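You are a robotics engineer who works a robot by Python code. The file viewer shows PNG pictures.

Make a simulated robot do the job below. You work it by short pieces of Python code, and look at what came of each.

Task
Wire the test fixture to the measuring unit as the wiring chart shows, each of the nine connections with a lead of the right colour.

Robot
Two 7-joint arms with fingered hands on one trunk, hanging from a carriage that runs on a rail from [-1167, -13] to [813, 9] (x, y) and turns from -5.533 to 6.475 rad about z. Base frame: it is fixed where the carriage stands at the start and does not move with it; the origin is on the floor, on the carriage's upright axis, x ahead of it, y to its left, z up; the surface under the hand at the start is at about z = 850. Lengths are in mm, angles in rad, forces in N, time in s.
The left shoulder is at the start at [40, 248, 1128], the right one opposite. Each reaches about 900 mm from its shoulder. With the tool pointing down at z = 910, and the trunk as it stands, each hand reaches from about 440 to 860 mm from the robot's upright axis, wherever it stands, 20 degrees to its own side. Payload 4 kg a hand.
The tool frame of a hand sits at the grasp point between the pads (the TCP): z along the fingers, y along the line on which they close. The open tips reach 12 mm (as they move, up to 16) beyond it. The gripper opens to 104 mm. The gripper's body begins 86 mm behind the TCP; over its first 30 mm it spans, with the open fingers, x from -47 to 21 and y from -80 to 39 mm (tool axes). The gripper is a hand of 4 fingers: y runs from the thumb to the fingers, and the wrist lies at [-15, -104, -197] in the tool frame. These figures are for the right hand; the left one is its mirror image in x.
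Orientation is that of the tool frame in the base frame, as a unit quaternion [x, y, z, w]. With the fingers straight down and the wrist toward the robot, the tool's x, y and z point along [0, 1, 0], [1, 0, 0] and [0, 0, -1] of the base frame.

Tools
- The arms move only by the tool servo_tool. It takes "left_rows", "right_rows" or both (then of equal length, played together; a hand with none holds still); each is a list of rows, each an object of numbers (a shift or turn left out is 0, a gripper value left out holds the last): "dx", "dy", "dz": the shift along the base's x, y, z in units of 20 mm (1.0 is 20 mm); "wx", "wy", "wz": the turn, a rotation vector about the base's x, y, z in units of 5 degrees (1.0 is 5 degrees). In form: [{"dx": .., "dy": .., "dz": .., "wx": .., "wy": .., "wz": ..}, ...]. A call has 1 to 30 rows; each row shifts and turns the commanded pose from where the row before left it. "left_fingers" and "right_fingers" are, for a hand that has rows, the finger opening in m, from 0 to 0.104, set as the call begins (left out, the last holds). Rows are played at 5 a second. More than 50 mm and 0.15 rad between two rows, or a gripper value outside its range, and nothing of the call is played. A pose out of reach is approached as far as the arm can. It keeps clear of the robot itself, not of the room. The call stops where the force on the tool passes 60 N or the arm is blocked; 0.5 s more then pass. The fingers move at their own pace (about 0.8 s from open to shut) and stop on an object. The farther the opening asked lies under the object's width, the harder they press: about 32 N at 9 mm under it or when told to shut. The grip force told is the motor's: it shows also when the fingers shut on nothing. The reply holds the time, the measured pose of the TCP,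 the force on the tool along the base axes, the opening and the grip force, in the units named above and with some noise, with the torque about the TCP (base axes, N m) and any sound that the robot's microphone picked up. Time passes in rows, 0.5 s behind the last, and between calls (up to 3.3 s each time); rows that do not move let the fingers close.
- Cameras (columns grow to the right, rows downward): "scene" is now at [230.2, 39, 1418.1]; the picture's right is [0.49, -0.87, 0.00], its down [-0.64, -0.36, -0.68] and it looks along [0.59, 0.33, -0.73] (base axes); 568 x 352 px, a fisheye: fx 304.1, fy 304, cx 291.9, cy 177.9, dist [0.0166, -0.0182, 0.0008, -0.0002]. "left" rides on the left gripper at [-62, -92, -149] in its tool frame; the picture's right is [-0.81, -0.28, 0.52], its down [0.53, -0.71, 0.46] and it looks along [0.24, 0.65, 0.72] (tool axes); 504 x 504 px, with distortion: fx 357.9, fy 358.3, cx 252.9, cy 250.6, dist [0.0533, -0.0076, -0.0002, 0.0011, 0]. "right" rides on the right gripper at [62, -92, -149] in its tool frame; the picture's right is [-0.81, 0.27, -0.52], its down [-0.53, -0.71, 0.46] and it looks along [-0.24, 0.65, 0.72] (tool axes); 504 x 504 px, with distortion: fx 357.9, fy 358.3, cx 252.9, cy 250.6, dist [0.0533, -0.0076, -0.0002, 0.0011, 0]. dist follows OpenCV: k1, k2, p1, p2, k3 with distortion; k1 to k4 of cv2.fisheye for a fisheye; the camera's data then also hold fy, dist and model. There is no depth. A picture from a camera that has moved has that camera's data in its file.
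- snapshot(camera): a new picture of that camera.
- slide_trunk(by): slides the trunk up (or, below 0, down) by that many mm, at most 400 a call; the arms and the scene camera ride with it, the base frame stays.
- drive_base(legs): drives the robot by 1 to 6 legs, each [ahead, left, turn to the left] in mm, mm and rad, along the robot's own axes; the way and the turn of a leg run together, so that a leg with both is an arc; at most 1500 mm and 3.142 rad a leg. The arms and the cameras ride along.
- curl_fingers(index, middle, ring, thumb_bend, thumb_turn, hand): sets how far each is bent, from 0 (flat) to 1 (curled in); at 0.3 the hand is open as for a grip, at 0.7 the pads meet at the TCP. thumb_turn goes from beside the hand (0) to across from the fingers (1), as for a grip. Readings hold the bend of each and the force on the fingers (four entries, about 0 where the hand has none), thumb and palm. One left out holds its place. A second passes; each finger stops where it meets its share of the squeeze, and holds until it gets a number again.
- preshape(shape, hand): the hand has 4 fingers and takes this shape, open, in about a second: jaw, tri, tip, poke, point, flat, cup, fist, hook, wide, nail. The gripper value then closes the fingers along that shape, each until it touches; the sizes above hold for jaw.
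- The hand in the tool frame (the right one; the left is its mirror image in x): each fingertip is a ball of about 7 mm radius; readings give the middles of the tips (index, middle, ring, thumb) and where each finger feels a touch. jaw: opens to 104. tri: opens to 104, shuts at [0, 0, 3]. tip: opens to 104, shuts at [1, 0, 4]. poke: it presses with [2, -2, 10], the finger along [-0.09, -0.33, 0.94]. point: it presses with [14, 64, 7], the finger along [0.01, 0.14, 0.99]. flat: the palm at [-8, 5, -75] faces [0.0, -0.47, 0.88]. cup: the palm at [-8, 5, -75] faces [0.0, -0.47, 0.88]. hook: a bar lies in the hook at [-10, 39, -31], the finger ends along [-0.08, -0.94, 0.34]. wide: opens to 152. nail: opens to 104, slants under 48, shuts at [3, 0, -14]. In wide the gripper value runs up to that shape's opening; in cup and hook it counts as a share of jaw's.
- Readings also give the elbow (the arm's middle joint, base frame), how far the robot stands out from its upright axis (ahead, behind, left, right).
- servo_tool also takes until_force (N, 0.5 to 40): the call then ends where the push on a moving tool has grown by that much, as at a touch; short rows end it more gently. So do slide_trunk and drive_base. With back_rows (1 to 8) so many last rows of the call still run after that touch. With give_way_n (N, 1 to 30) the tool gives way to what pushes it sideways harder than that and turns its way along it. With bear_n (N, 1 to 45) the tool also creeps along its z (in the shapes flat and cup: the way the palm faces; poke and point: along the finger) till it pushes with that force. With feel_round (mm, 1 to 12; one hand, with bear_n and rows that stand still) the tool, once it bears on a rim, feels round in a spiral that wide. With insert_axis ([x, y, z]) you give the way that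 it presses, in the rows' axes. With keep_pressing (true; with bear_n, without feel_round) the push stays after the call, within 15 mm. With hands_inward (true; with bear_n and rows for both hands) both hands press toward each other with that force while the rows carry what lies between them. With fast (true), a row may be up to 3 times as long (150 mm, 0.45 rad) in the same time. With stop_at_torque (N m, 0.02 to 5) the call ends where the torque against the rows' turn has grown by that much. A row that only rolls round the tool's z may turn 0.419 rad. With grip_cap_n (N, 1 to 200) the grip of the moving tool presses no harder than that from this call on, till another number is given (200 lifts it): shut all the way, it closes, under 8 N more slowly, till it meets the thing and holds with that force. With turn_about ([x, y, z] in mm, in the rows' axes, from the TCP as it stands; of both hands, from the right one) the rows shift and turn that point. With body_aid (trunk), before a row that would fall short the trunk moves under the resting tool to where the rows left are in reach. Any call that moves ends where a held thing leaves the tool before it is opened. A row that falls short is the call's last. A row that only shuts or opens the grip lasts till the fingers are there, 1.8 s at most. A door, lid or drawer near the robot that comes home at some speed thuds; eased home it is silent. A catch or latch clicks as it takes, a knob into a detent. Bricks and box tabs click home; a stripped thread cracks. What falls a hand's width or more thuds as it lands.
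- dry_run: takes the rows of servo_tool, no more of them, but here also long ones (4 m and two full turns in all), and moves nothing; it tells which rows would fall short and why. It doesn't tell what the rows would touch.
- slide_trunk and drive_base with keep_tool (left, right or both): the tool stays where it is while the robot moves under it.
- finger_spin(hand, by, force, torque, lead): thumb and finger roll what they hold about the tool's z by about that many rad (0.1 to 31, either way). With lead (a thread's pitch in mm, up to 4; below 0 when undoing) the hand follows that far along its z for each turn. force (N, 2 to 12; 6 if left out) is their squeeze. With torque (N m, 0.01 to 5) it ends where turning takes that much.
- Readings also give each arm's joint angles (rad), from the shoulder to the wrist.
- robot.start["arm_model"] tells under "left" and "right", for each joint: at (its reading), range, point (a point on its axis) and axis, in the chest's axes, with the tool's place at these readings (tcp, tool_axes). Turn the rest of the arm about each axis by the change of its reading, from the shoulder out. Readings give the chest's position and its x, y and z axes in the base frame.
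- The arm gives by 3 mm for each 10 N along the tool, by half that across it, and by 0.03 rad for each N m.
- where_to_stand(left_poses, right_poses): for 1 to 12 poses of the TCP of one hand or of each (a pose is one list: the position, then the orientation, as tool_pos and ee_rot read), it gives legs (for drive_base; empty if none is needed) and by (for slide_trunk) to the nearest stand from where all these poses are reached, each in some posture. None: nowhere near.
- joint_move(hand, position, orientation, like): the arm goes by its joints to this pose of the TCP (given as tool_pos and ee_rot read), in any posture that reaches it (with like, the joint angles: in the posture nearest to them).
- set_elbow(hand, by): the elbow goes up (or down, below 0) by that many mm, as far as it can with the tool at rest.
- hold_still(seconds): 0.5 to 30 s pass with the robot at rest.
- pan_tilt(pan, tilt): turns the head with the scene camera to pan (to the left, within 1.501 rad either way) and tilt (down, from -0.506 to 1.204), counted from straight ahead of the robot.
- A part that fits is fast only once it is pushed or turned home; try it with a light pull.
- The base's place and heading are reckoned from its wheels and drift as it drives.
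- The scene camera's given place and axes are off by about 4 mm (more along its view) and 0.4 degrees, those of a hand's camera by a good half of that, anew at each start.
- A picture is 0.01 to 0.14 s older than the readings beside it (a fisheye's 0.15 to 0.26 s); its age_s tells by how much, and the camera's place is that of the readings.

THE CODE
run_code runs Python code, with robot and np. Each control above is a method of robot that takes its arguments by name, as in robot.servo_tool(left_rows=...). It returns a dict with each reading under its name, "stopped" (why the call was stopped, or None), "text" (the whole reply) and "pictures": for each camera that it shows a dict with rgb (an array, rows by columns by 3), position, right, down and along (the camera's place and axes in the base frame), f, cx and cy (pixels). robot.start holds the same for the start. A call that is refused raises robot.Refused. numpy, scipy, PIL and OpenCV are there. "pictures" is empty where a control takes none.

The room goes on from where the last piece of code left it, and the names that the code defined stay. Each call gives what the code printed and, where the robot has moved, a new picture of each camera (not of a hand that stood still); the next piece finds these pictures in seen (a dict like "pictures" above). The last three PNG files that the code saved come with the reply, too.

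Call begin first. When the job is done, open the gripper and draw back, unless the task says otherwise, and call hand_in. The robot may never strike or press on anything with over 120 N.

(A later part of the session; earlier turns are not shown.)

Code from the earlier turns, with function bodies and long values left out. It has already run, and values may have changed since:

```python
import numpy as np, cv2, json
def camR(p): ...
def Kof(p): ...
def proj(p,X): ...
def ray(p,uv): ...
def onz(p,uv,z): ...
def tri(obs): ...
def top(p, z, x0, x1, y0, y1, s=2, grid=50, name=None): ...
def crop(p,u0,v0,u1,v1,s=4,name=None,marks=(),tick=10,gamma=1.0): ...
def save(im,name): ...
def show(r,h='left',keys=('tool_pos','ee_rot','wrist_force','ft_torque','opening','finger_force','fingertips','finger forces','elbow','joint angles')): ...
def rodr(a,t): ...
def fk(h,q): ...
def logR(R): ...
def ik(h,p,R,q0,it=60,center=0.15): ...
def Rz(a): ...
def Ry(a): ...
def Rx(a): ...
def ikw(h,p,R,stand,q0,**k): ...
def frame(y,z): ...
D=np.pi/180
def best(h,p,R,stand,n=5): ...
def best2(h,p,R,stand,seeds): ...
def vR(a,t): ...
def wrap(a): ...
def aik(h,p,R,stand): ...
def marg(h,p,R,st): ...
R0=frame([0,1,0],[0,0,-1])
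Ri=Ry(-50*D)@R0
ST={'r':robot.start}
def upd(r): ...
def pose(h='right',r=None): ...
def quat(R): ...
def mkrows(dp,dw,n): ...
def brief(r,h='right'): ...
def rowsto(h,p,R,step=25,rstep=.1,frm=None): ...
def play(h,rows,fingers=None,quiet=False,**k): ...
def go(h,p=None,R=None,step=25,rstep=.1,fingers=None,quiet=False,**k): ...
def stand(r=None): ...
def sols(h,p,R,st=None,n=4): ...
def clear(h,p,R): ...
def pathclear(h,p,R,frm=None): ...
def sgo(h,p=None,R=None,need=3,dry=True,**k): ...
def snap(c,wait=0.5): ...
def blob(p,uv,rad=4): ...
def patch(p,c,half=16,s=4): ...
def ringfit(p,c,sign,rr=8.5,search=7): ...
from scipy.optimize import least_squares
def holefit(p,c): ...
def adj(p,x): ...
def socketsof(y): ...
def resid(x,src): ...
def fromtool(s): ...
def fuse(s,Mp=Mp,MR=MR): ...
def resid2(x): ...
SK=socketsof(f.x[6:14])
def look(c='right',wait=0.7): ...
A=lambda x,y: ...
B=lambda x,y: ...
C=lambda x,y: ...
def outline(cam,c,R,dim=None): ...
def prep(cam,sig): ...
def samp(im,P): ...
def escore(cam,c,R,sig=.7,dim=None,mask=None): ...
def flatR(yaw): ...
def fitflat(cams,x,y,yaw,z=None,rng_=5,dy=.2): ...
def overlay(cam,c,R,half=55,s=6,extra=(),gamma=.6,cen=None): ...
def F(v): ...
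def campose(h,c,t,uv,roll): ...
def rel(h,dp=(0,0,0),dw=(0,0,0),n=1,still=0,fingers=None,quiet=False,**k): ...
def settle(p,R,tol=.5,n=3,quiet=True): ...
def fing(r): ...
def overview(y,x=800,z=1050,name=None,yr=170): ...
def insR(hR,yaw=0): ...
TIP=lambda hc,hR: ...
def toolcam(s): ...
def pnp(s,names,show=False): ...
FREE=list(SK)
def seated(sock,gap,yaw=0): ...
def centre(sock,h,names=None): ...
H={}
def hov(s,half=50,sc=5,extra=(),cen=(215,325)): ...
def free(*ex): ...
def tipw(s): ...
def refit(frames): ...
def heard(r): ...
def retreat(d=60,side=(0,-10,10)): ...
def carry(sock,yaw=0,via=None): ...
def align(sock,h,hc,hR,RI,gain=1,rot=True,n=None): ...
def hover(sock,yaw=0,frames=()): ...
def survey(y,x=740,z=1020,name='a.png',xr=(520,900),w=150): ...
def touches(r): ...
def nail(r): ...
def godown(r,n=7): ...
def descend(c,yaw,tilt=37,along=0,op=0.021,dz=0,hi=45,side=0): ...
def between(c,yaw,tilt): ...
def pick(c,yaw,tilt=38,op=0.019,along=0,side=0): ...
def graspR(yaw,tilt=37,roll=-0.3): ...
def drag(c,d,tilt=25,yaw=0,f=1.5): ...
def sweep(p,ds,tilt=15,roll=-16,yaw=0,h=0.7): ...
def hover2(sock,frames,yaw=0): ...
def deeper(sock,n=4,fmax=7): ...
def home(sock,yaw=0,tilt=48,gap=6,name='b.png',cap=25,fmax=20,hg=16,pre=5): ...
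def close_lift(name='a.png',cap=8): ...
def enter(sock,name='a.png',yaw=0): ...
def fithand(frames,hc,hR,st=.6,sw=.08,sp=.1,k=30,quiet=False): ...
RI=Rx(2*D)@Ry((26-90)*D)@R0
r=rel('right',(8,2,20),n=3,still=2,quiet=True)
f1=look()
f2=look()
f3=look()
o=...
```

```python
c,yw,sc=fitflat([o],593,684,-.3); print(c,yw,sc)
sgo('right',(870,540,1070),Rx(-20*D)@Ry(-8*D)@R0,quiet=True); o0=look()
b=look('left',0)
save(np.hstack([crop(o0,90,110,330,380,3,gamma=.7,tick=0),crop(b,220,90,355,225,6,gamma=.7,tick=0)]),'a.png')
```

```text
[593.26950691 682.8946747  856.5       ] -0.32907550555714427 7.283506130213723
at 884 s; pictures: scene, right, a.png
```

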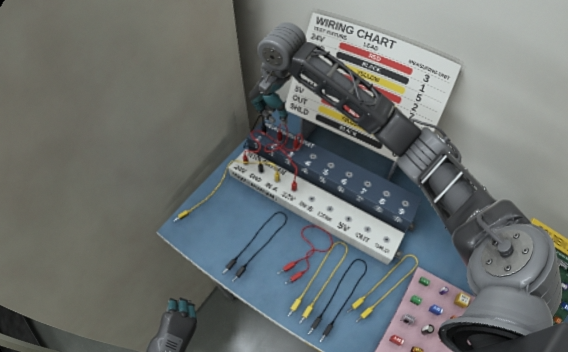

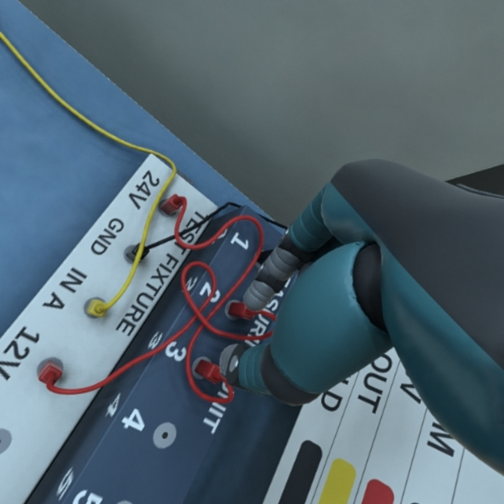

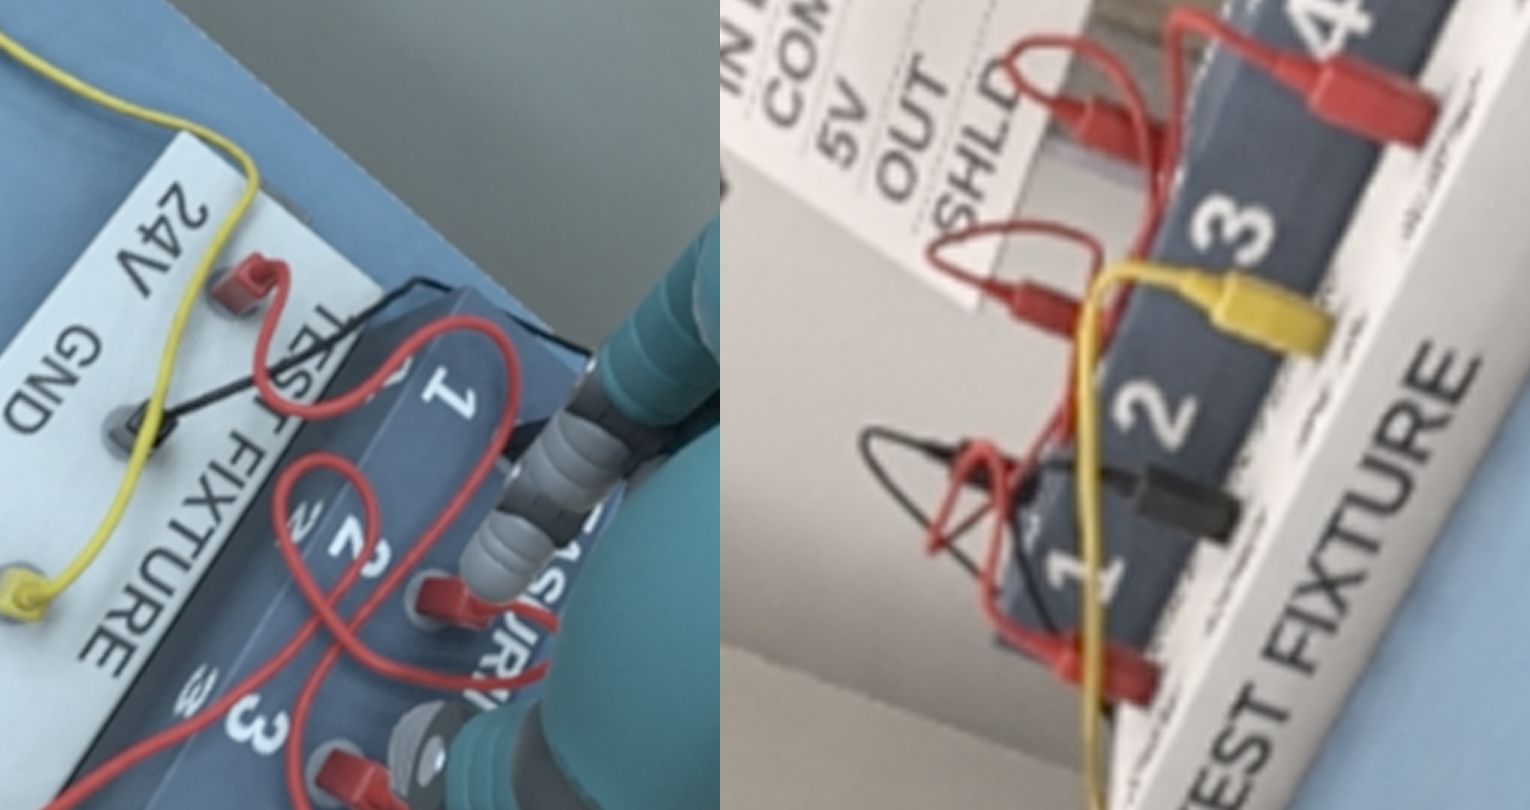

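```python
sgo('right',(740,600,1040),Rz(-10*D)@Ry(5*D)@R0,quiet=True)
sgo('right',(630,665,950),Rz(-15*D)@Ry(25*D)@R0,quiet=True)
pick(c,yw,36); close_lift()
```

```text
target [595.5 682.2 861.9] at [596.6, 682.5, 864.3]
   open 15.5 grip 0.0 [0.1, 0.0, 0.1, 0.0, 3.9, 0.0] [0.2, 16.6, 3.9] [0.1, -18.2, 3.9] F [1.12, -0.74, 3.03] right_touch: [-, -, -, [-5.8, -20.4, 12.5]]
   open 18.6 grip 0.0 [0.0, 0.0, 0.1, 0.1, 0.5, 0.1] [0.2, 16.6, 3.9] [0.0, -16.7, 3.0] F [0.0, -0.79, 1.01] right_touch: [-, -, -, [-5.9, -19.3, 11.2]]
  refit [ 0.2 -1.6  0. ] 0.02
  hc [-2.6  0.1  5.8]
   open 8.2 grip 3.7 [3.3, 0.0, 0.1, 0.1, 3.7, 0.0] [0.8, 10.9, 4.5] [0.5, -12.6, 2.9] F [-0.11, -0.03, 0.19] right_touch: [[1.4, 6.1, 4.3], -, -, [-1.2, -6.5, 4.3]]
   open 8.2 grip 5.0 [4.4, 0.0, 0.0, 0.0, 4.5, 0.1] [0.8, 10.9, 4.5] [0.5, -12.6, 2.9] F [-0.08, -0.16, -0.25] right_touch: [[1.0, 6.0, 4.7], -, -, [0.1, -5.7, 3.4]]
  inhand shift [0.21 0.76 0.39] turn deg (roll,pitch,yaw) [1.3 0.4 2.7] tip [24.05 -2.24 25.5 ] was [24.05 -1.42 24.98] score 6.9
  grip point in plug frame [1.  0.8 3.8]
at 904 s; pictures: scene, right, a.png
```

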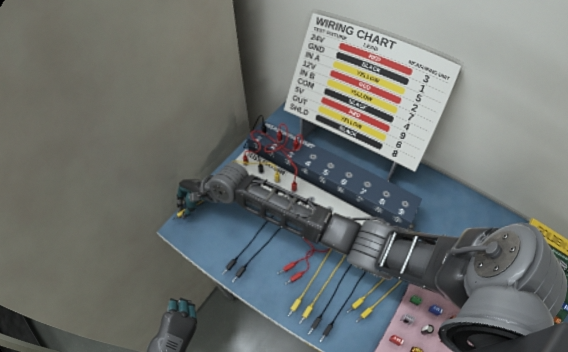

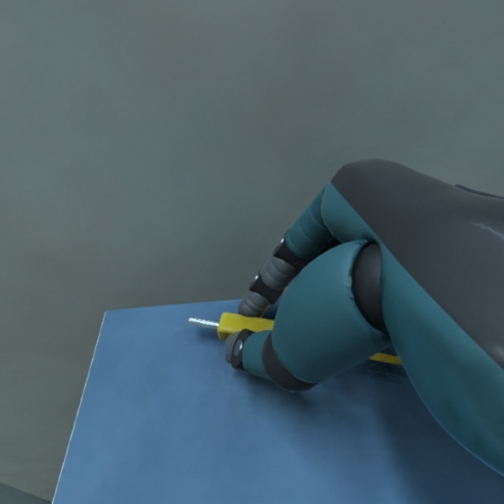

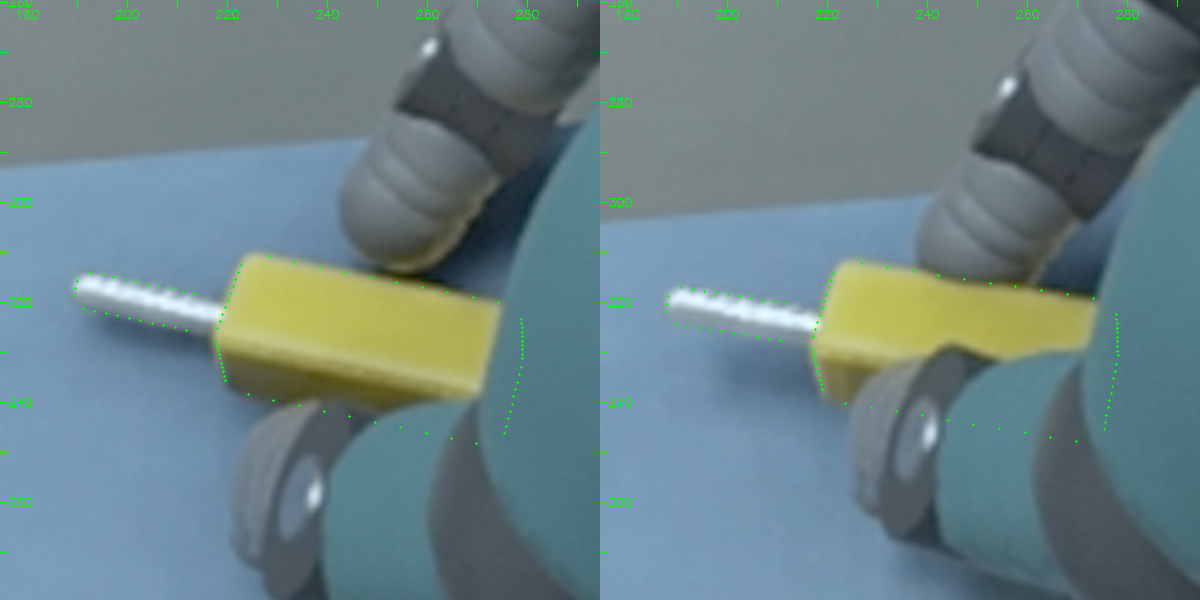

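```python
def hover(sock,yaw=0,hs=(40,22),frames=()):
    fr=list(frames); fits=[]
    for h in hs:
        RI=insR(H['hR'],yaw); pt=SK[sock]-RI@TIP(H['hc'],H['hR'])
        sgo('right',pt+[0,0,h],RI,step=12,rstep=.07,quiet=True,need=0); f=look(); fr.append(f)
    fing(ST['r']); refit(fr[-2:]); RI=insR(H['hR'],yaw)
    align(sock,9,H['hc'],H['hR'],RI); f2=look()
    align(sock,3,H['hc'],H['hR'],RI,rot=False)
    s,used=pnp(look(),free(sock)); e=tipw(s)-SK[sock]; print('  at',np.round(e,2),used)
    H['e']=e; H['fr']=fr+[f2,s]; H['ims']=[hov(fr[-2]),hov(fr[-1]),hov(s,extra=[proj(s,SK[sock])])]
    save(np.hstack(H['ims']),'a.png')
sgo('right',(660,640,960),Ry(10*D)@R0,step=12,rstep=.07,quiet=True)
r=upd(robot.slide_trunk(by=70)); brief(r)
RI=insR(H['hR'])
sgo('right',(770,540,1050),RI,step=12,rstep=.07,quiet=True)
sgo('right',(840,450,1050),RI,step=12,rstep=.07,quiet=True)
sgo('right',(860,430,1005),RI,step=10,rstep=.07); a2=look(); refit([a2])
hover('U5',hs=(32,20))
```

```text
right stop: None pos [658.9, 639.1, 1029.2] F [-0.7, 0.4, -0.3] open 8.2 grip 5.2 q [0.54, 0.54, -0.39, 1.54, 0.63, -1.2, 0.36] elb [791.0, 201.0, 1144.0] cz 1373.0
  right stop: None pos [858.7, 430.6, 1005.0] F [-0.2, -0.5, -0.1] open 8.2 grip 5.2 q [0.08, 1.2, -0.72, 2.12, -0.24, -1.44, 0.72] elb [924.0, 60.0, 1236.0] cz 1375.7
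  inhand shift [ 0.4  -0.14  0.2 ] turn deg (roll,pitch,yaw) [-1.3 -3.9  3.6] tip [25.76 -3.52 23.49] was [24.05 -1.42 24.98] score 6.3
   open 8.2 grip 4.9 [4.5, 0.1, 0.1, 0.0, 4.4, 0.0] [0.8, 10.9, 4.5] [0.5, -12.6, 2.9] F [-0.38, -0.08, 0.07] right_touch: [[1.4, 5.5, 4.0], -, -, [0.0, -5.8, 2.9]]
  inhand shift [0.18 0.7  0.28] turn deg (roll,pitch,yaw) [ 0.2 -0.4  3.2] tip [24.29 -2.5  25.06] was [24.05 -1.42 24.98] score 5.9
  tip-socket [-7.33  0.65 24.13] turn [-0.8  3.5 -0.2] ['U5', 'U6']
  tip-socket [9.66 0.27 6.34] turn [0. 0. 0.] ['U4', 'U6']
  at [ 0.5  -0.03  2.56] ['U4', 'U6']
at 925 s; pictures: scene, right, left, a.png
```

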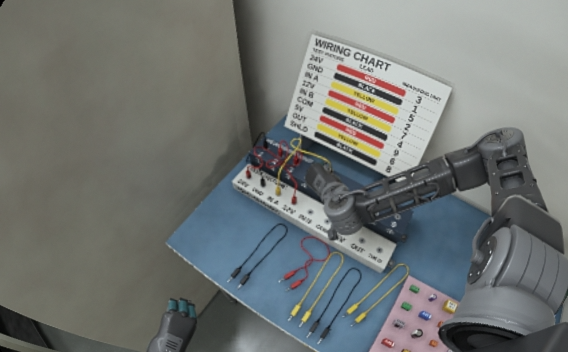

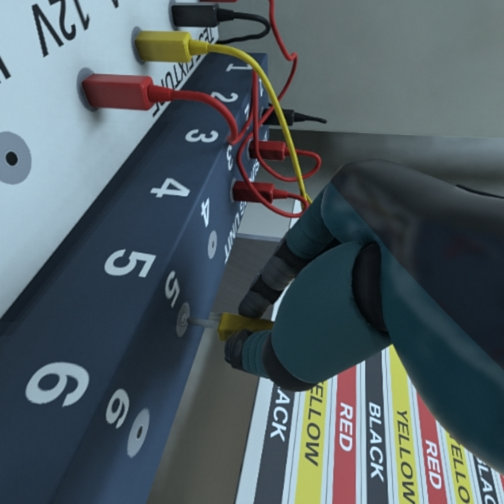

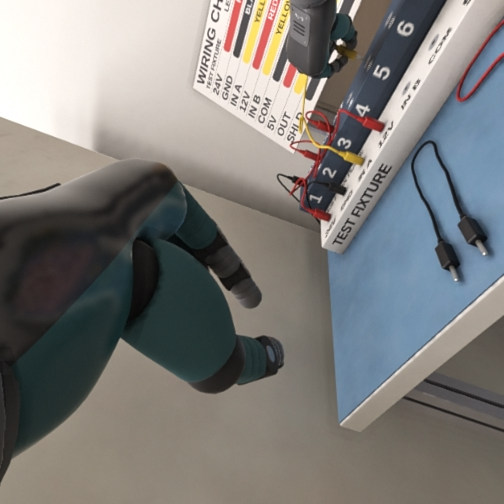

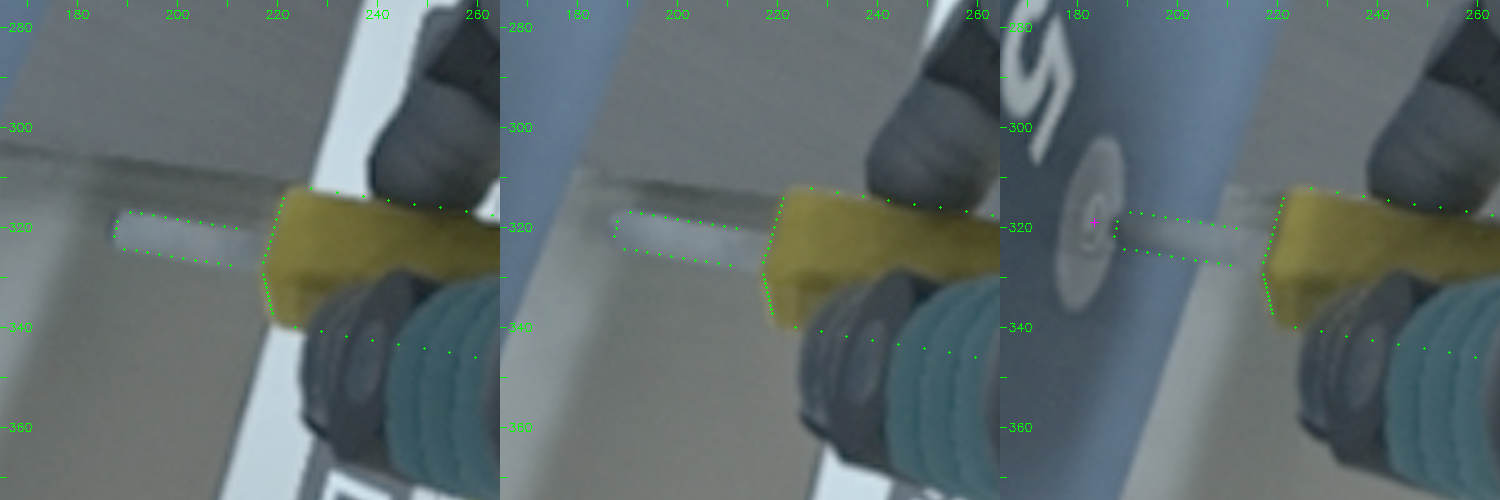

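```python
for f in [a2]+H['fr']: fithand([f],H['hc0'],H['hR0'])
refit([a2]+H['fr'])
s,used=pnp(look(),free('U5')); H['e']=tipw(s)-SK['U5']; print(np.round(H['e'],1),used); brief(ST['r'])
save(np.hstack([hov(f,30,10,cen=(208,325)) for f in (a2,H['fr'][-2],s)]),'a.png')
```

```text
inhand shift [ 0.4  -0.14  0.2 ] turn deg (roll,pitch,yaw) [-1.3 -3.9  3.6] tip [25.76 -3.52 23.49] was [24.05 -1.42 24.98] score 6.3
  inhand shift [ 0.85 -0.54 -0.36] turn deg (roll,pitch,yaw) [0.8 1.  0.7] tip [24.51 -2.41 25.03] was [24.05 -1.42 24.98] score 6.6
  inhand shift [ 0.35  0.51 -0.04] turn deg (roll,pitch,yaw) [0.6 0.3 2.7] tip [24.24 -2.44 25.01] was [24.05 -1.42 24.98] score 5.4
  inhand shift [ 0.42 -0.13  0.33] turn deg (roll,pitch,yaw) [-1.3  3.2 -0.2] tip [23.22 -1.33 26.57] was [24.05 -1.42 24.98] score 5.0
  inhand shift [ 0.33  0.4  -0.18] turn deg (roll,pitch,yaw) [ 0.4 -1.5  4. ] tip [24.88 -3.24 24.16] was [24.05 -1.42 24.98] score 4.9
  inhand shift [ 0.62  0.52 -0.14] turn deg (roll,pitch,yaw) [-1.8  0.4  1.4] tip [24.5  -2.47 25.  ] was [24.05 -2.37 24.98] score 5.5
[ 0.3 -0.1  2.5] ['U4', 'U6']
  right stop: None pos [911.9, 402.4, 972.3] F [-0.16, 0.28, -0.36] open 8.8 grip 4.9 q [-0.04, 1.31, -0.72, 2.05, -0.29, -1.32, 0.89] elb [942.0, 45.0, 1271.0] cz 1375.7
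at 926 s; pictures: scene, a.png
```

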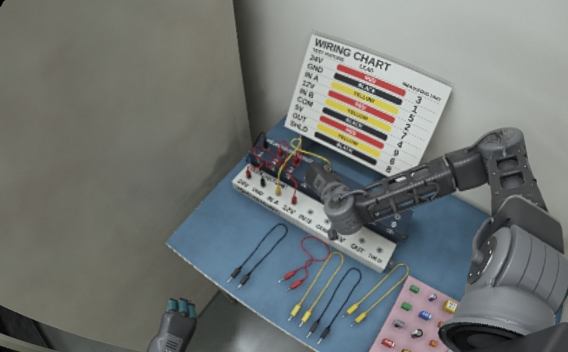

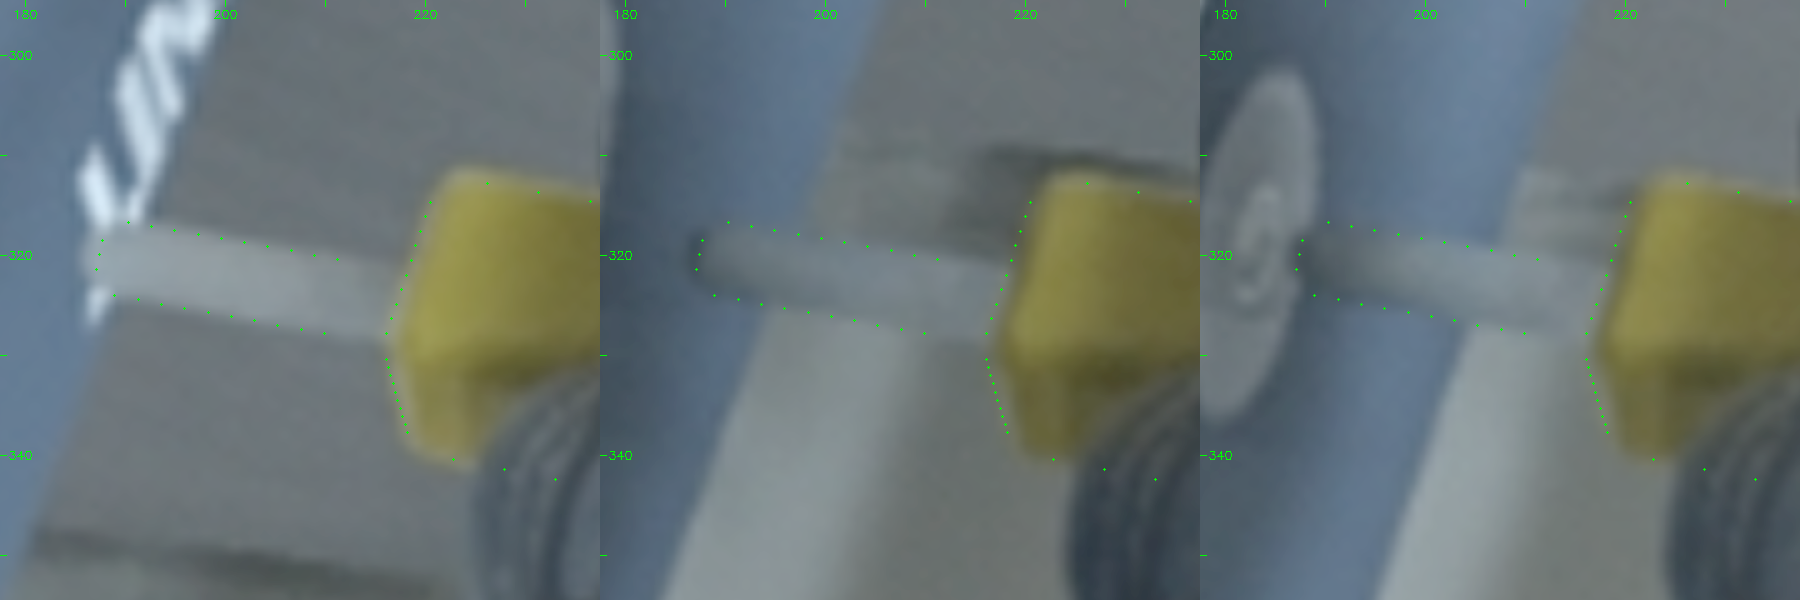

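```python
H['e']=H['e']+[-1.2,-.6,0]
ok=enter('U5')
```

```text
Fz [0.12, 0.02, -0.13, 0.8, 2.28, 3.84, 3.47, 2.9, 2.49] Fy [-0.03, 0.08, -0.16, -0.41, 0.04, 0.0, -0.11, -0.87, -0.78]
   open 6.5 grip 10.9 [10.4, 0.0, 0.1, 0.0, 11.1, 0.1] [2.1, 9.9, 4.0] [0.6, -10.7, 3.4] F [-0.4, -0.78, 2.49] right_touch: [[1.0, 6.9, 3.8], -, -, [1.2, -5.9, 3.4]]
  grip pt [-3.9  0.9 19.5] ok
at 936 s; pictures: scene, right, a.png
```

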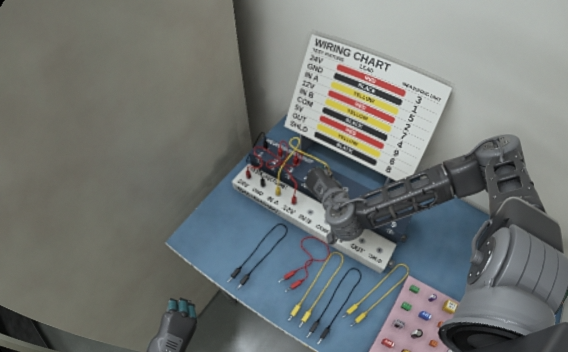

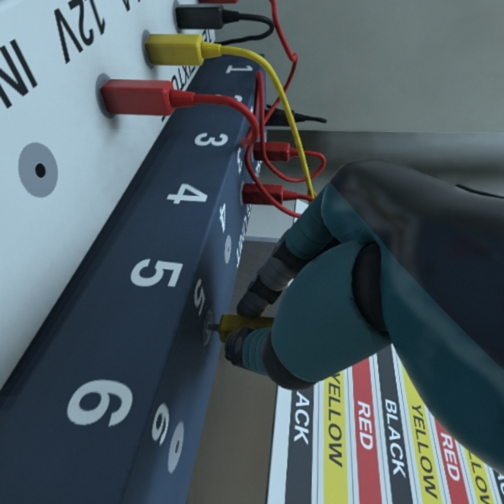

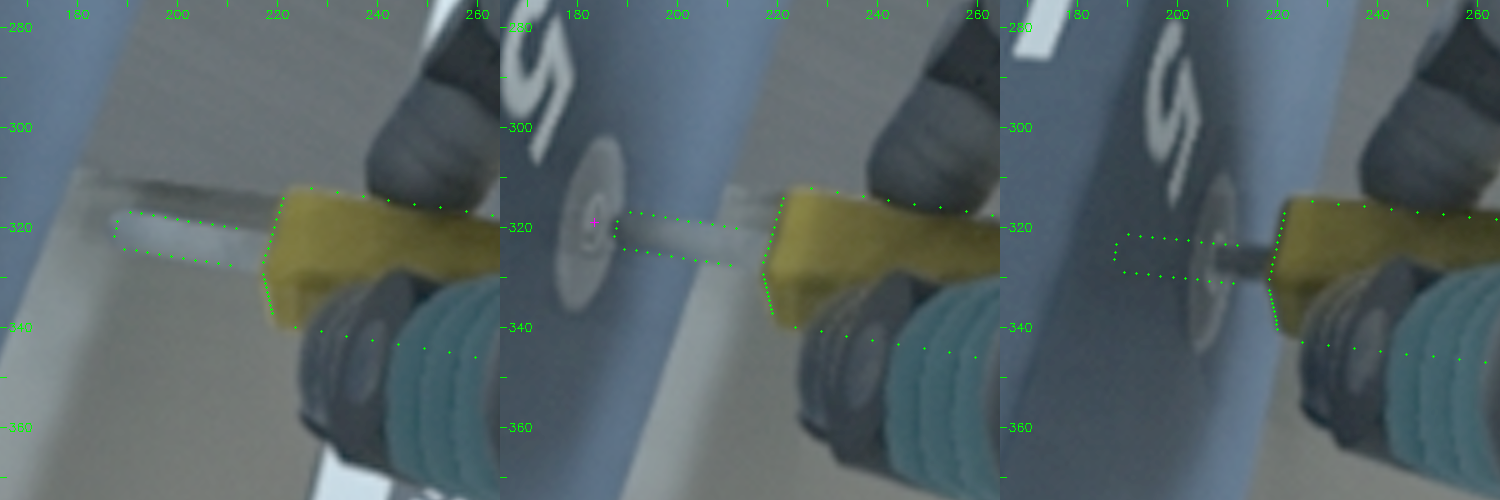

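```python
def after(y):
    p,R=pose()
    sgo('right',(min(p[0]-15,860),p[1]-15,1065),Ry(-30*D)@R0,quiet=True,until_force=6)
    sgo('right',(890,y,1080),Rx(-25*D)@Ry(-5*D)@R0,quiet=True); o0=look()
    return o0
if home('U5',tilt=48,gap=7,pre=3):
    print(retreat(side=(0,-10,15)))
    o0=after(380)
```

```text
centre by [ 2.7 -1.6  3. ] [-4.7 12.6  1. ]
  grip point [ 0.1  0.1 22.9] ['U4', 'U6']
   open 4.2 grip 24.8 [25.1, 0.0, 0.0, 0.0, 24.1, 0.0] [1.3, 9.7, 3.7] [-0.7, -10.6, 2.1] F [-0.01, 0.67, 0.04] right_touch: [[0.4, 6.3, 3.7], -, -, [0.1, -5.9, 2.9]]
    2.5 [-0.51  1.06  3.51] dh 1.4 [1.3, 9.7, 3.7] [-1.0, -11.4, 2.6] 
    5.0 [-0.06 -0.87  7.13] dh 1.1 [1.3, 9.7, 3.7] [-1.0, -11.4, 2.6] 
    6.5 [-0.5  -0.27  9.1 ] dh 1.1 [1.3, 9.7, 3.7] [-1.7, -11.6, 1.9] 
    8.0 [-0.73  0.21  9.1 ] dh 1.4 [1.3, 9.7, 3.7] [-4.0, -10.8, 2.0] 
    9.5 [-1.2  -0.55 10.65] dh 2.2 [1.3, 9.7, 3.7] [-4.3, -9.4, 1.7] 
    11.0 [-0.56 -1.4  12.31] dh 2.0 [1.3, 9.7, 3.7] [-4.3, -9.4, 1.7] 
    12.5 [-0.7   0.98  8.31] dh 1.4 [0.9, 9.3, 4.5] [-4.3, -9.4, 1.7] heard: snap
    14.0 [0.13 0.42 8.13] dh 1.1 [0.9, 9.3, 4.5] [-4.3, -9.4, 1.7] 
    15.5 [-0.69 -2.07 12.11] dh 0.5 [0.9, 9.3, 4.5] [-4.3, -9.4, 1.7] 
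    17.0 [-0.35 -0.83 14.02] dh 0.3 [0.9, 9.3, 4.5] [-4.3, -9.4, 1.7] 
SNAP
True
at 964 s; pictures: scene, right, b.png
```

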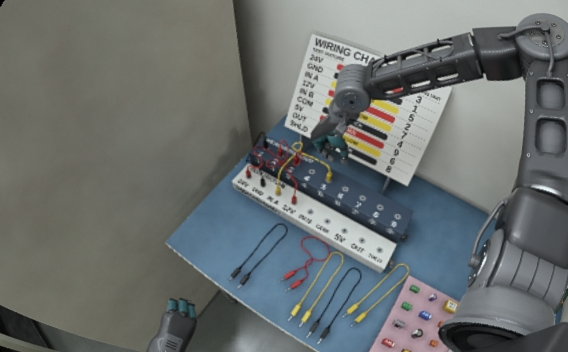

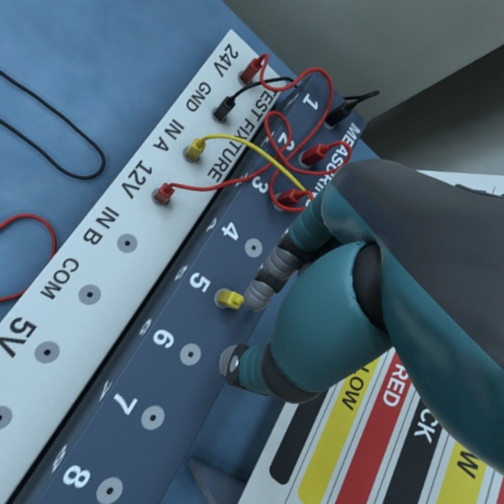

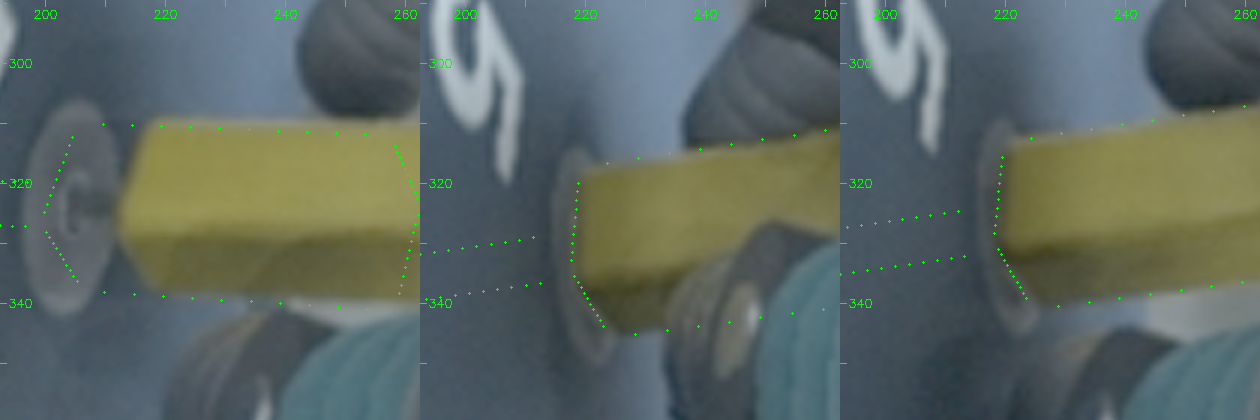

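```python
brief(ST['r'])
picks=[((563,479,862),0),((563,440,862),-25),((645,350,862),-22),((645,350,862),10),((575,270,862),0),((560,190,862),0),((560,190,862),25),((640,128,862),-15)]
socks=[(914,460,955),(820,403,910),(915,290,955),(820,290,910),(916,180,955),(821,180,910),(870,200,1050)]
res=[]
for xr in [150,200,250,300,350]:
    for hd in [.9,1.05,1.2,1.35,1.54]:
        for zc in [1230,1280,1330,1380,1430]:
            st=(xr,hd,zc)
            a=[marg('right',p,graspR(y*D,37),st) for p,y in picks]
            if min(a)<0.2: continue
            b=[min(marg('right',p,Rx(rr*D)@Ry((t-90)*D)@R0,st) for t,rr in ((33,0),(48,12))) for p in socks]
            res.append((min(a+b),st,np.round(a,2),np.round(b,2)))
res.sort(key=lambda x:-x[0])
for x in res[:8]: print('%.2f'%x[0],*x[1:])
```

```text
right stop: None pos [888.7, 380.0, 1079.6] F [-0.23, 0.11, -0.16] open 21.0 grip 0.1 q [-0.19, 2.04, -0.33, 1.97, 1.68, -0.75, 0.31] elb [926.0, 80.0, 1503.0] cz 1375.1
0.52 (150, 1.35, 1430) [0.59 1.08 1.06 0.62 1.07 0.93 1.09 1.02] [0.74 1.08 1.03 0.92 0.7  0.79 0.52]
0.50 (150, 0.9, 1280) [0.5  1.04 1.1  0.65 0.92 0.71 0.84 0.72] [0.54 1.04 1.01 0.81 0.77 0.57 0.53]
0.48 (150, 1.05, 1330) [0.6  1.1  1.08 0.71 0.93 0.74 0.9  0.77] [0.68 1.1  0.97 0.8  0.76 0.6  0.48]
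0.48 (150, 1.2, 1380) [0.63 1.12 1.12 0.7  0.97 0.81 0.99 0.87] [0.75 1.11 0.98 0.84 0.8  0.67 0.48]
0.47 (150, 0.9, 1230) [0.68 1.02 0.99 0.8  0.82 0.6  0.81 0.62] [0.67 1.05 0.93 0.72 0.69 0.47 0.49]
0.45 (200, 1.2, 1430) [0.55 1.06 1.1  0.69 1.02 0.86 1.03 0.9 ] [0.75 1.06 0.97 0.88 0.8  0.73 0.45]
0.44 (200, 0.9, 1330) [0.51 0.96 1.08 0.72 0.92 0.71 0.92 0.7 ] [0.64 0.97 0.95 0.79 0.71 0.58 0.44]
0.42 (200, 1.05, 1380) [0.56 1.08 1.1  0.73 0.95 0.76 0.95 0.78] [0.73 1.09 0.94 0.81 0.73 0.63 0.42]
at 964 s; pictures: none, as the robot has not moved
```

```python
hd=stand()[1]; d=np.array([-210,-210*.011])
r=upd(robot.drive_base(legs=[[float(d@[np.cos(hd),np.sin(hd)]),float(d@[-np.sin(hd),np.cos(hd)]),0],[0,0,-0.34]])); brief(r); print(stand(),r['robot x, y, heading'])
Q=sols('right',(760,300,1060),Ry(-20*D)@R0)
```

```text
right stop: None pos [774.9, 184.6, 1079.6] F [0.8, -0.4, 0.3] open 21.0 grip 0.0 q [-0.19, 2.03, -0.32, 1.96, 1.69, -0.76, 0.3] elb [709.0, -108.0, 1504.0] cz 1374.2
(170.0, np.float64(1.1956382867413393), 1374.2) [169.9, 4.1, 1.194]
    [ 0.08  0.23  0.41  2.06  0.39 -1.5  -0.74] 0.45 [ 516.  -36. 1064.]
    [ 0.01  1.52 -0.34  2.06  0.81 -0.75  0.33] 0.45 [ 727. -143. 1347.]
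    [-0.49  1.83  0.    2.06 -2.4   0.55 -2.47] 0.45 [ 732. -105. 1434.]
    [-0.06  0.6   0.26  2.06 -2.55  1.33  2.73] 0.28 [ 597. -109. 1110.]
at 967 s; pictures: scene, right, left
```

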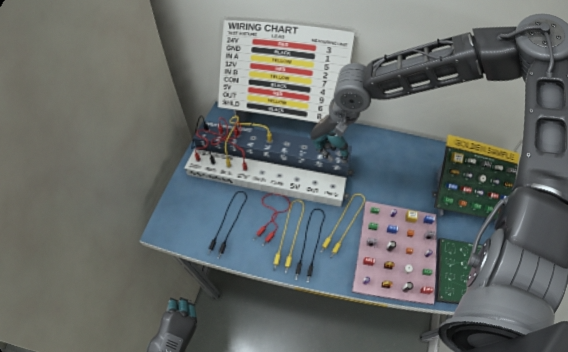

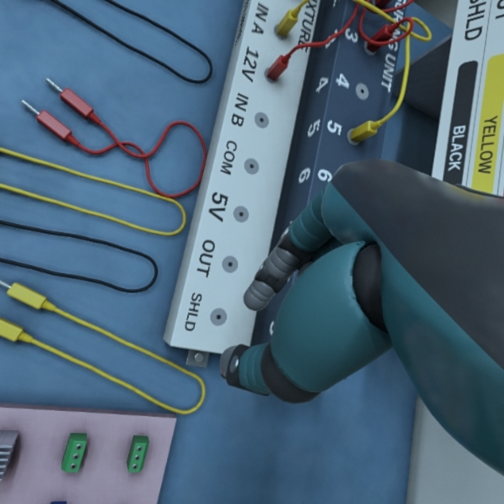

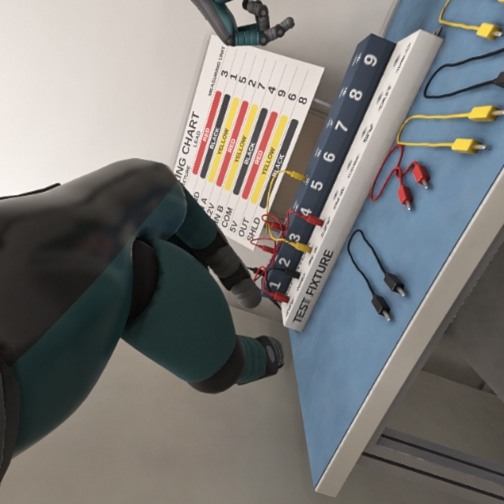

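```python
r=upd(robot.joint_move(hand='right',position=[790,240,1070],orientation=quat(Ry(-20*D)@R0),like=[0.2,0.85,-0.35,2.05,0.6,-1.1,0.1])); brief(r)
RV=[]
for p,R in [((860,220,1010),Ry(-10*D)@R0),((900,260,1010),Ri),((830,250,970),Ri),((870,320,1020),Ry(-20*D)@R0),((900,330,1020),Ry(-45*D)@R0),((900,230,1030),Rx(-25*D)@Ry(-5*D)@R0),((840,300,990),Ry(-45*D)@R0)]:
    r=sgo('right',p,R,quiet=True); RV.append(look(wait=1.))
brief(r)
def register(RV):
    ob=[]
    for k,s in enumerate(RV):
        for n in FREE:
            c=SK[n]; d=c-s['position']
            if np.linalg.norm(d)>330 or -d[2]/np.linalg.norm(d)<.3: continue
            f=ringfit(s,c,-1 if n[0]=='F' else 1,rr=9)
            if f and f[1]>.88: ob.append((k,n,holefit(s,f[2])[0]))
    c0=np.array([870,300,0.])
    T=lambda x,P: Rz(x[3])@(P-c0)+c0+x[:3]
    def res(x):
        e=x[4:].reshape(-1,6); cams=[adj(s,e[i]) for i,s in enumerate(RV)]
        return np.r_[np.ravel([(proj(cams[k],T(x,SK[n]))-uv)/.15 for k,n,uv in ob]),(e/[.45,.45,.45,.001,.001,.001]).ravel()]
    o=least_squares(res,np.zeros(4+6*len(RV)),loss='soft_l1',f_scale=3)
    print(len(ob),np.round(o.x[:4],4),'rms px',np.sqrt((o.fun[:2*len(ob)]**2).mean())*.15, np.round(o.x[4:].reshape(-1,6)[:,:3].std(0),2))
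    return {n:T(o.x,P) for n,P in SK.items()}
SKold=dict(SK); SK.update(register(RV)); print({k:np.round(SK[k],1).tolist() for k in FREE})
```

```text
right stop: None pos [790.7, 240.6, 1069.8] F [0.0, 0.7, 0.1] open 21.0 grip 0.0 q [-0.29, 0.73, 0.46, 2.1, 0.78, -1.25, -0.44] elb [611.0, -173.0, 1144.0] cz 1374.3
  right stop: None pos [842.2, 302.4, 990.6] F [-0.3, 0.0, -0.2] open 21.0 grip 0.1 q [-0.15, 0.55, 0.16, 1.87, 0.14, -0.87, -0.5] elb [572.0, -124.0, 1099.0] cz 1374.9
34 [-0.1114  0.0895 -0.191   0.0004] rms px 0.045012597401328534 [0.31 0.21 0.31]
{'U4': [917.2, 460.5, 935.6], 'F5': [822.8, 403.6, 890.7], 'F6': [823.4, 347.6, 890.7], 'U6': [918.4, 348.5, 935.6], 'F7': [824.0, 291.6, 890.7], 'U7': [919.0, 292.5, 935.6], 'F8': [824.6, 235.6, 890.7], 'U8': [919.6, 236.6, 935.6], 'F9': [825.2, 179.7, 890.7], 'U9': [920.1, 180.6, 935.6]}
at 990 s; pictures: scene, right
```

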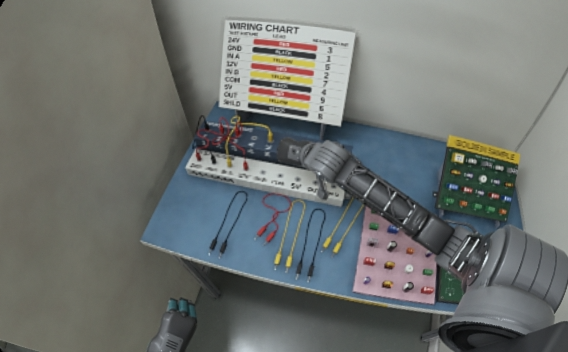

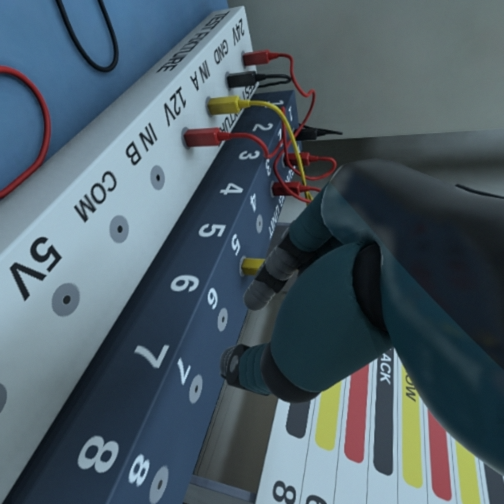

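```python
sgo('right',(760,360,1030),Ry(-20*D)@R0,quiet=True)
r=upd(robot.set_elbow(hand='right',by=80)); brief(r)
o=survey(420,680,1000,xr=(510,800),w=110,name='b.png')
c,yw,sc=fitflat([o],562,445,0); print(c,yw,sc)
sgo('right',(620,440,950),Ry(20*D)@R0)
pick(c,yw,36); close_lift()
```

```text
right stop: None pos [757.8, 358.9, 1030.2] F [0.7, -0.5, -0.8] open 21.0 grip 0.0 q [0.12, 0.89, -0.15, 1.88, 0.63, -1.1, -0.11] elb [669.0, -89.0, 1170.0] cz 1374.4
[562.30152515 443.3683237  856.5       ] -0.03152196410362836 6.383836318711712
  right stop: None pos [618.3, 442.3, 949.3] F [0.3, 0.2, 0.2] open 21.0 grip 0.0 q [0.3, 0.49, -0.18, 1.48, 1.0, -1.16, -0.21] elb [595.0, 0.0, 1106.0] cz 1374.4
target [564.6 443.3 861.9] at [565.8, 441.8, 862.1]
   open 19.9 grip 0.0 [1.5, 0.0, 0.0, 0.1, 0.0, 0.0] [-0.1, 16.3, 4.2] [0.6, -18.1, 3.2] F [0.73, -0.23, 1.25] right_touch: [[-5.3, 16.8, 12.0], -, -, -]
  refit [-0.   0.4  0. ] 0.024
  hc [-0.5  2.2  6.2]
   open 4.4 grip 7.3 [7.8, 0.0, 0.0, 0.1, 9.9, 0.0] [1.2, 9.5, 3.5] [0.9, -11.3, 4.4] F [0.12, -1.37, 2.49] right_touch: [[1.0, 5.5, 4.0], -, -, [-0.5, -7.6, 5.1]]
   open 3.6 grip 4.2 [5.9, 0.0, 0.0, 0.0, 5.9, 0.1] [0.7, 11.4, 4.8] [-0.4, -11.5, 3.7] F [-0.19, -0.1, -0.38] right_touch: [[-0.1, 5.4, 4.2], -, -, [0.8, -6.1, 3.7]]
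  inhand shift [-0.21 -0.31  0.01] turn deg (roll,pitch,yaw) [2.  0.6 3.4] tip [25.47 -3.19 25.7 ] was [25.98 -0.82 25.51] score 6.9
  grip point in plug frame [-0.5 -0.3  2.4]
at 1012 s; pictures: scene, right, b.png, a.png
```

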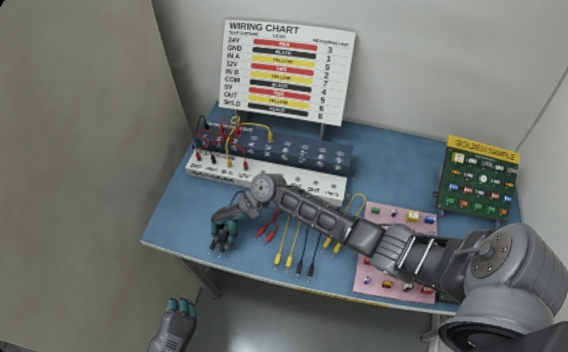

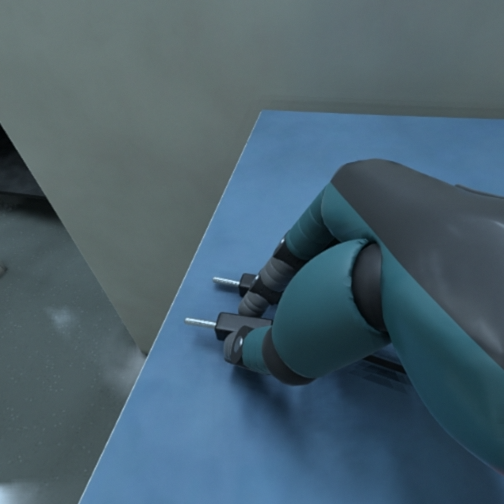

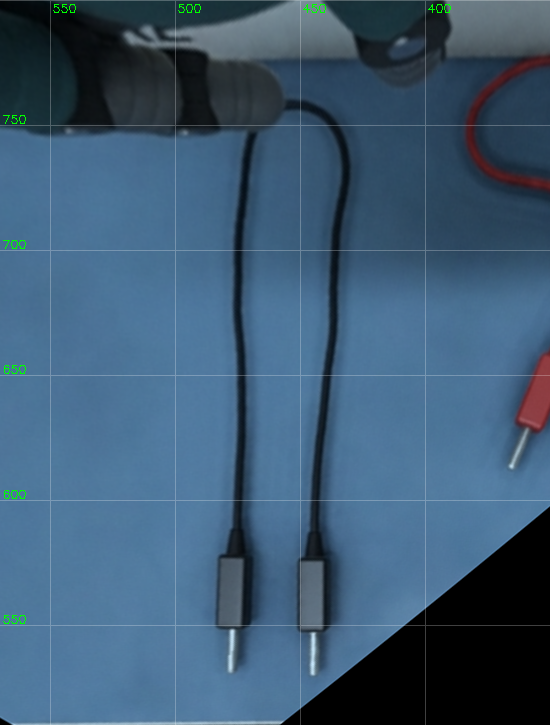

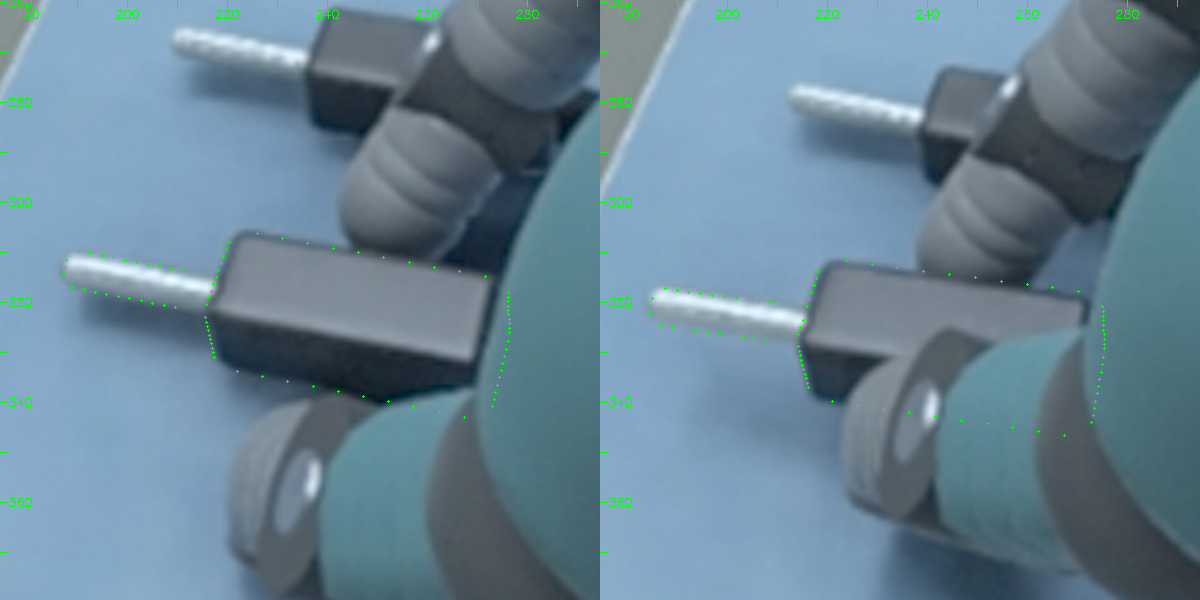

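```python
a2=carry('F6',via=[(660,420,935),(770,365,975)]); hover('F6',hs=(36,24))
```

```text
right stop: None pos [769.1, 364.8, 976.3] F [-0.5, -0.2, -0.9] open 7.0 grip 5.3 q [-0.04, 0.63, -0.24, 1.84, -0.35, -0.87, 0.02] elb [594.0, -104.0, 1107.0] cz 1374.4
   open 6.6 grip 4.4 [5.2, 0.1, 0.0, 0.0, 5.2, 0.0] [1.0, 11.5, 4.4] [0.7, -11.9, 3.4] F [-0.27, 0.16, 0.05] right_touch: [[1.0, 6.4, 4.3], -, -, [1.1, -6.0, 2.2]]
  inhand shift [-0.45 -0.4  -0.02] turn deg (roll,pitch,yaw) [-1.2 -5.9  4.8] tip [27.46 -4.15 22.7 ] was [25.98 -1.02 25.51] score 8.4
   open 6.6 grip 5.1 [5.2, 0.0, 0.1, 0.0, 5.2, 0.0] [1.0, 11.5, 4.4] [0.7, -11.9, 3.4] F [0.04, 0.12, -0.07] right_touch: [[1.3, 6.4, 3.4], -, -, [0.9, -6.0, 2.5]]
  inhand shift [-0.65 -0.52 -0.14] turn deg (roll,pitch,yaw) [-2.2 -6.7  4.8] tip [27.49 -4.31 22.24] was [25.98 -1.02 25.51] score 8.3
  tip-socket [-1.7 -0.1 24.5] turn [ 0.2 -0.8 -0.1] ['F5', 'F6', 'F7']
  tip-socket [ 1.94 -0.31  8.42] turn [0. 0. 0.] ['F7']
  at [0.3  0.11 2.86] ['F7']
at 1027 s; pictures: scene, right, a.png
```

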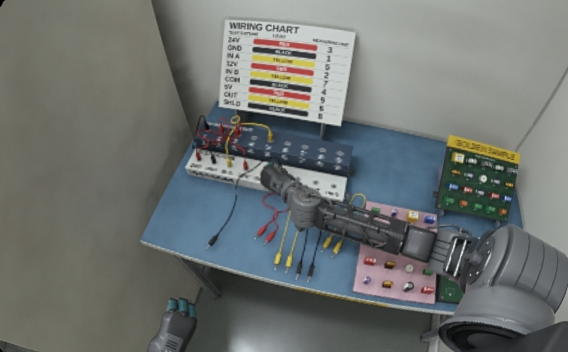

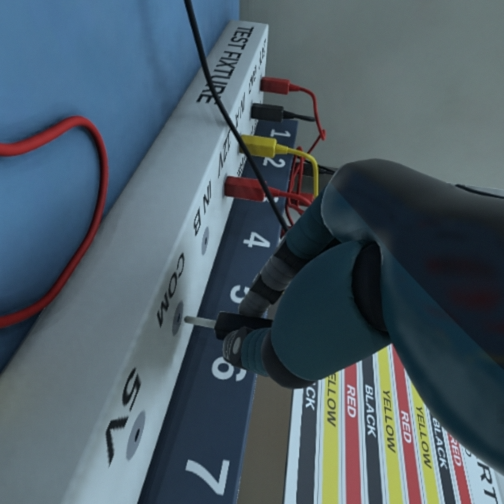

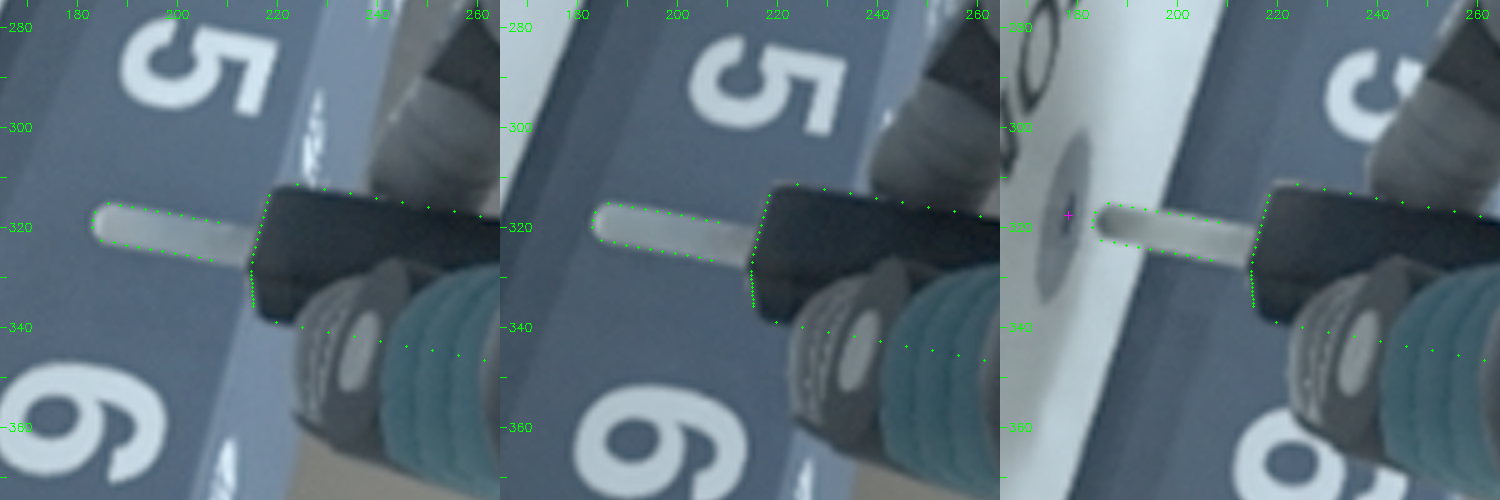

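```python
ok=enter('F6',name='c.png')
if ok and home('F6',tilt=48,gap=7,pre=3):
    print(retreat(side=(0,-10,15)))
    sgo('right',(750,370,1020),Ry(-28*D)@R0,quiet=True,until_force=6)
    o=survey(440,690,1000,xr=(510,800),w=110)
```

```text
Fz [-0.19, 1.62] Fy [-0.18, -0.27]
   open 6.6 grip 4.6 [5.4, 0.1, 0.0, 0.1, 5.5, 0.1] [1.0, 11.5, 4.4] [0.7, -11.9, 3.4] F [-0.18, -0.27, 1.62] right_touch: [[1.4, 6.5, 4.0], -, -, [1.2, -5.8, 3.2]]
  grip pt [-4.7  0.4 31.7] EARLY
at 1030 s; pictures: scene, right, c.png
```

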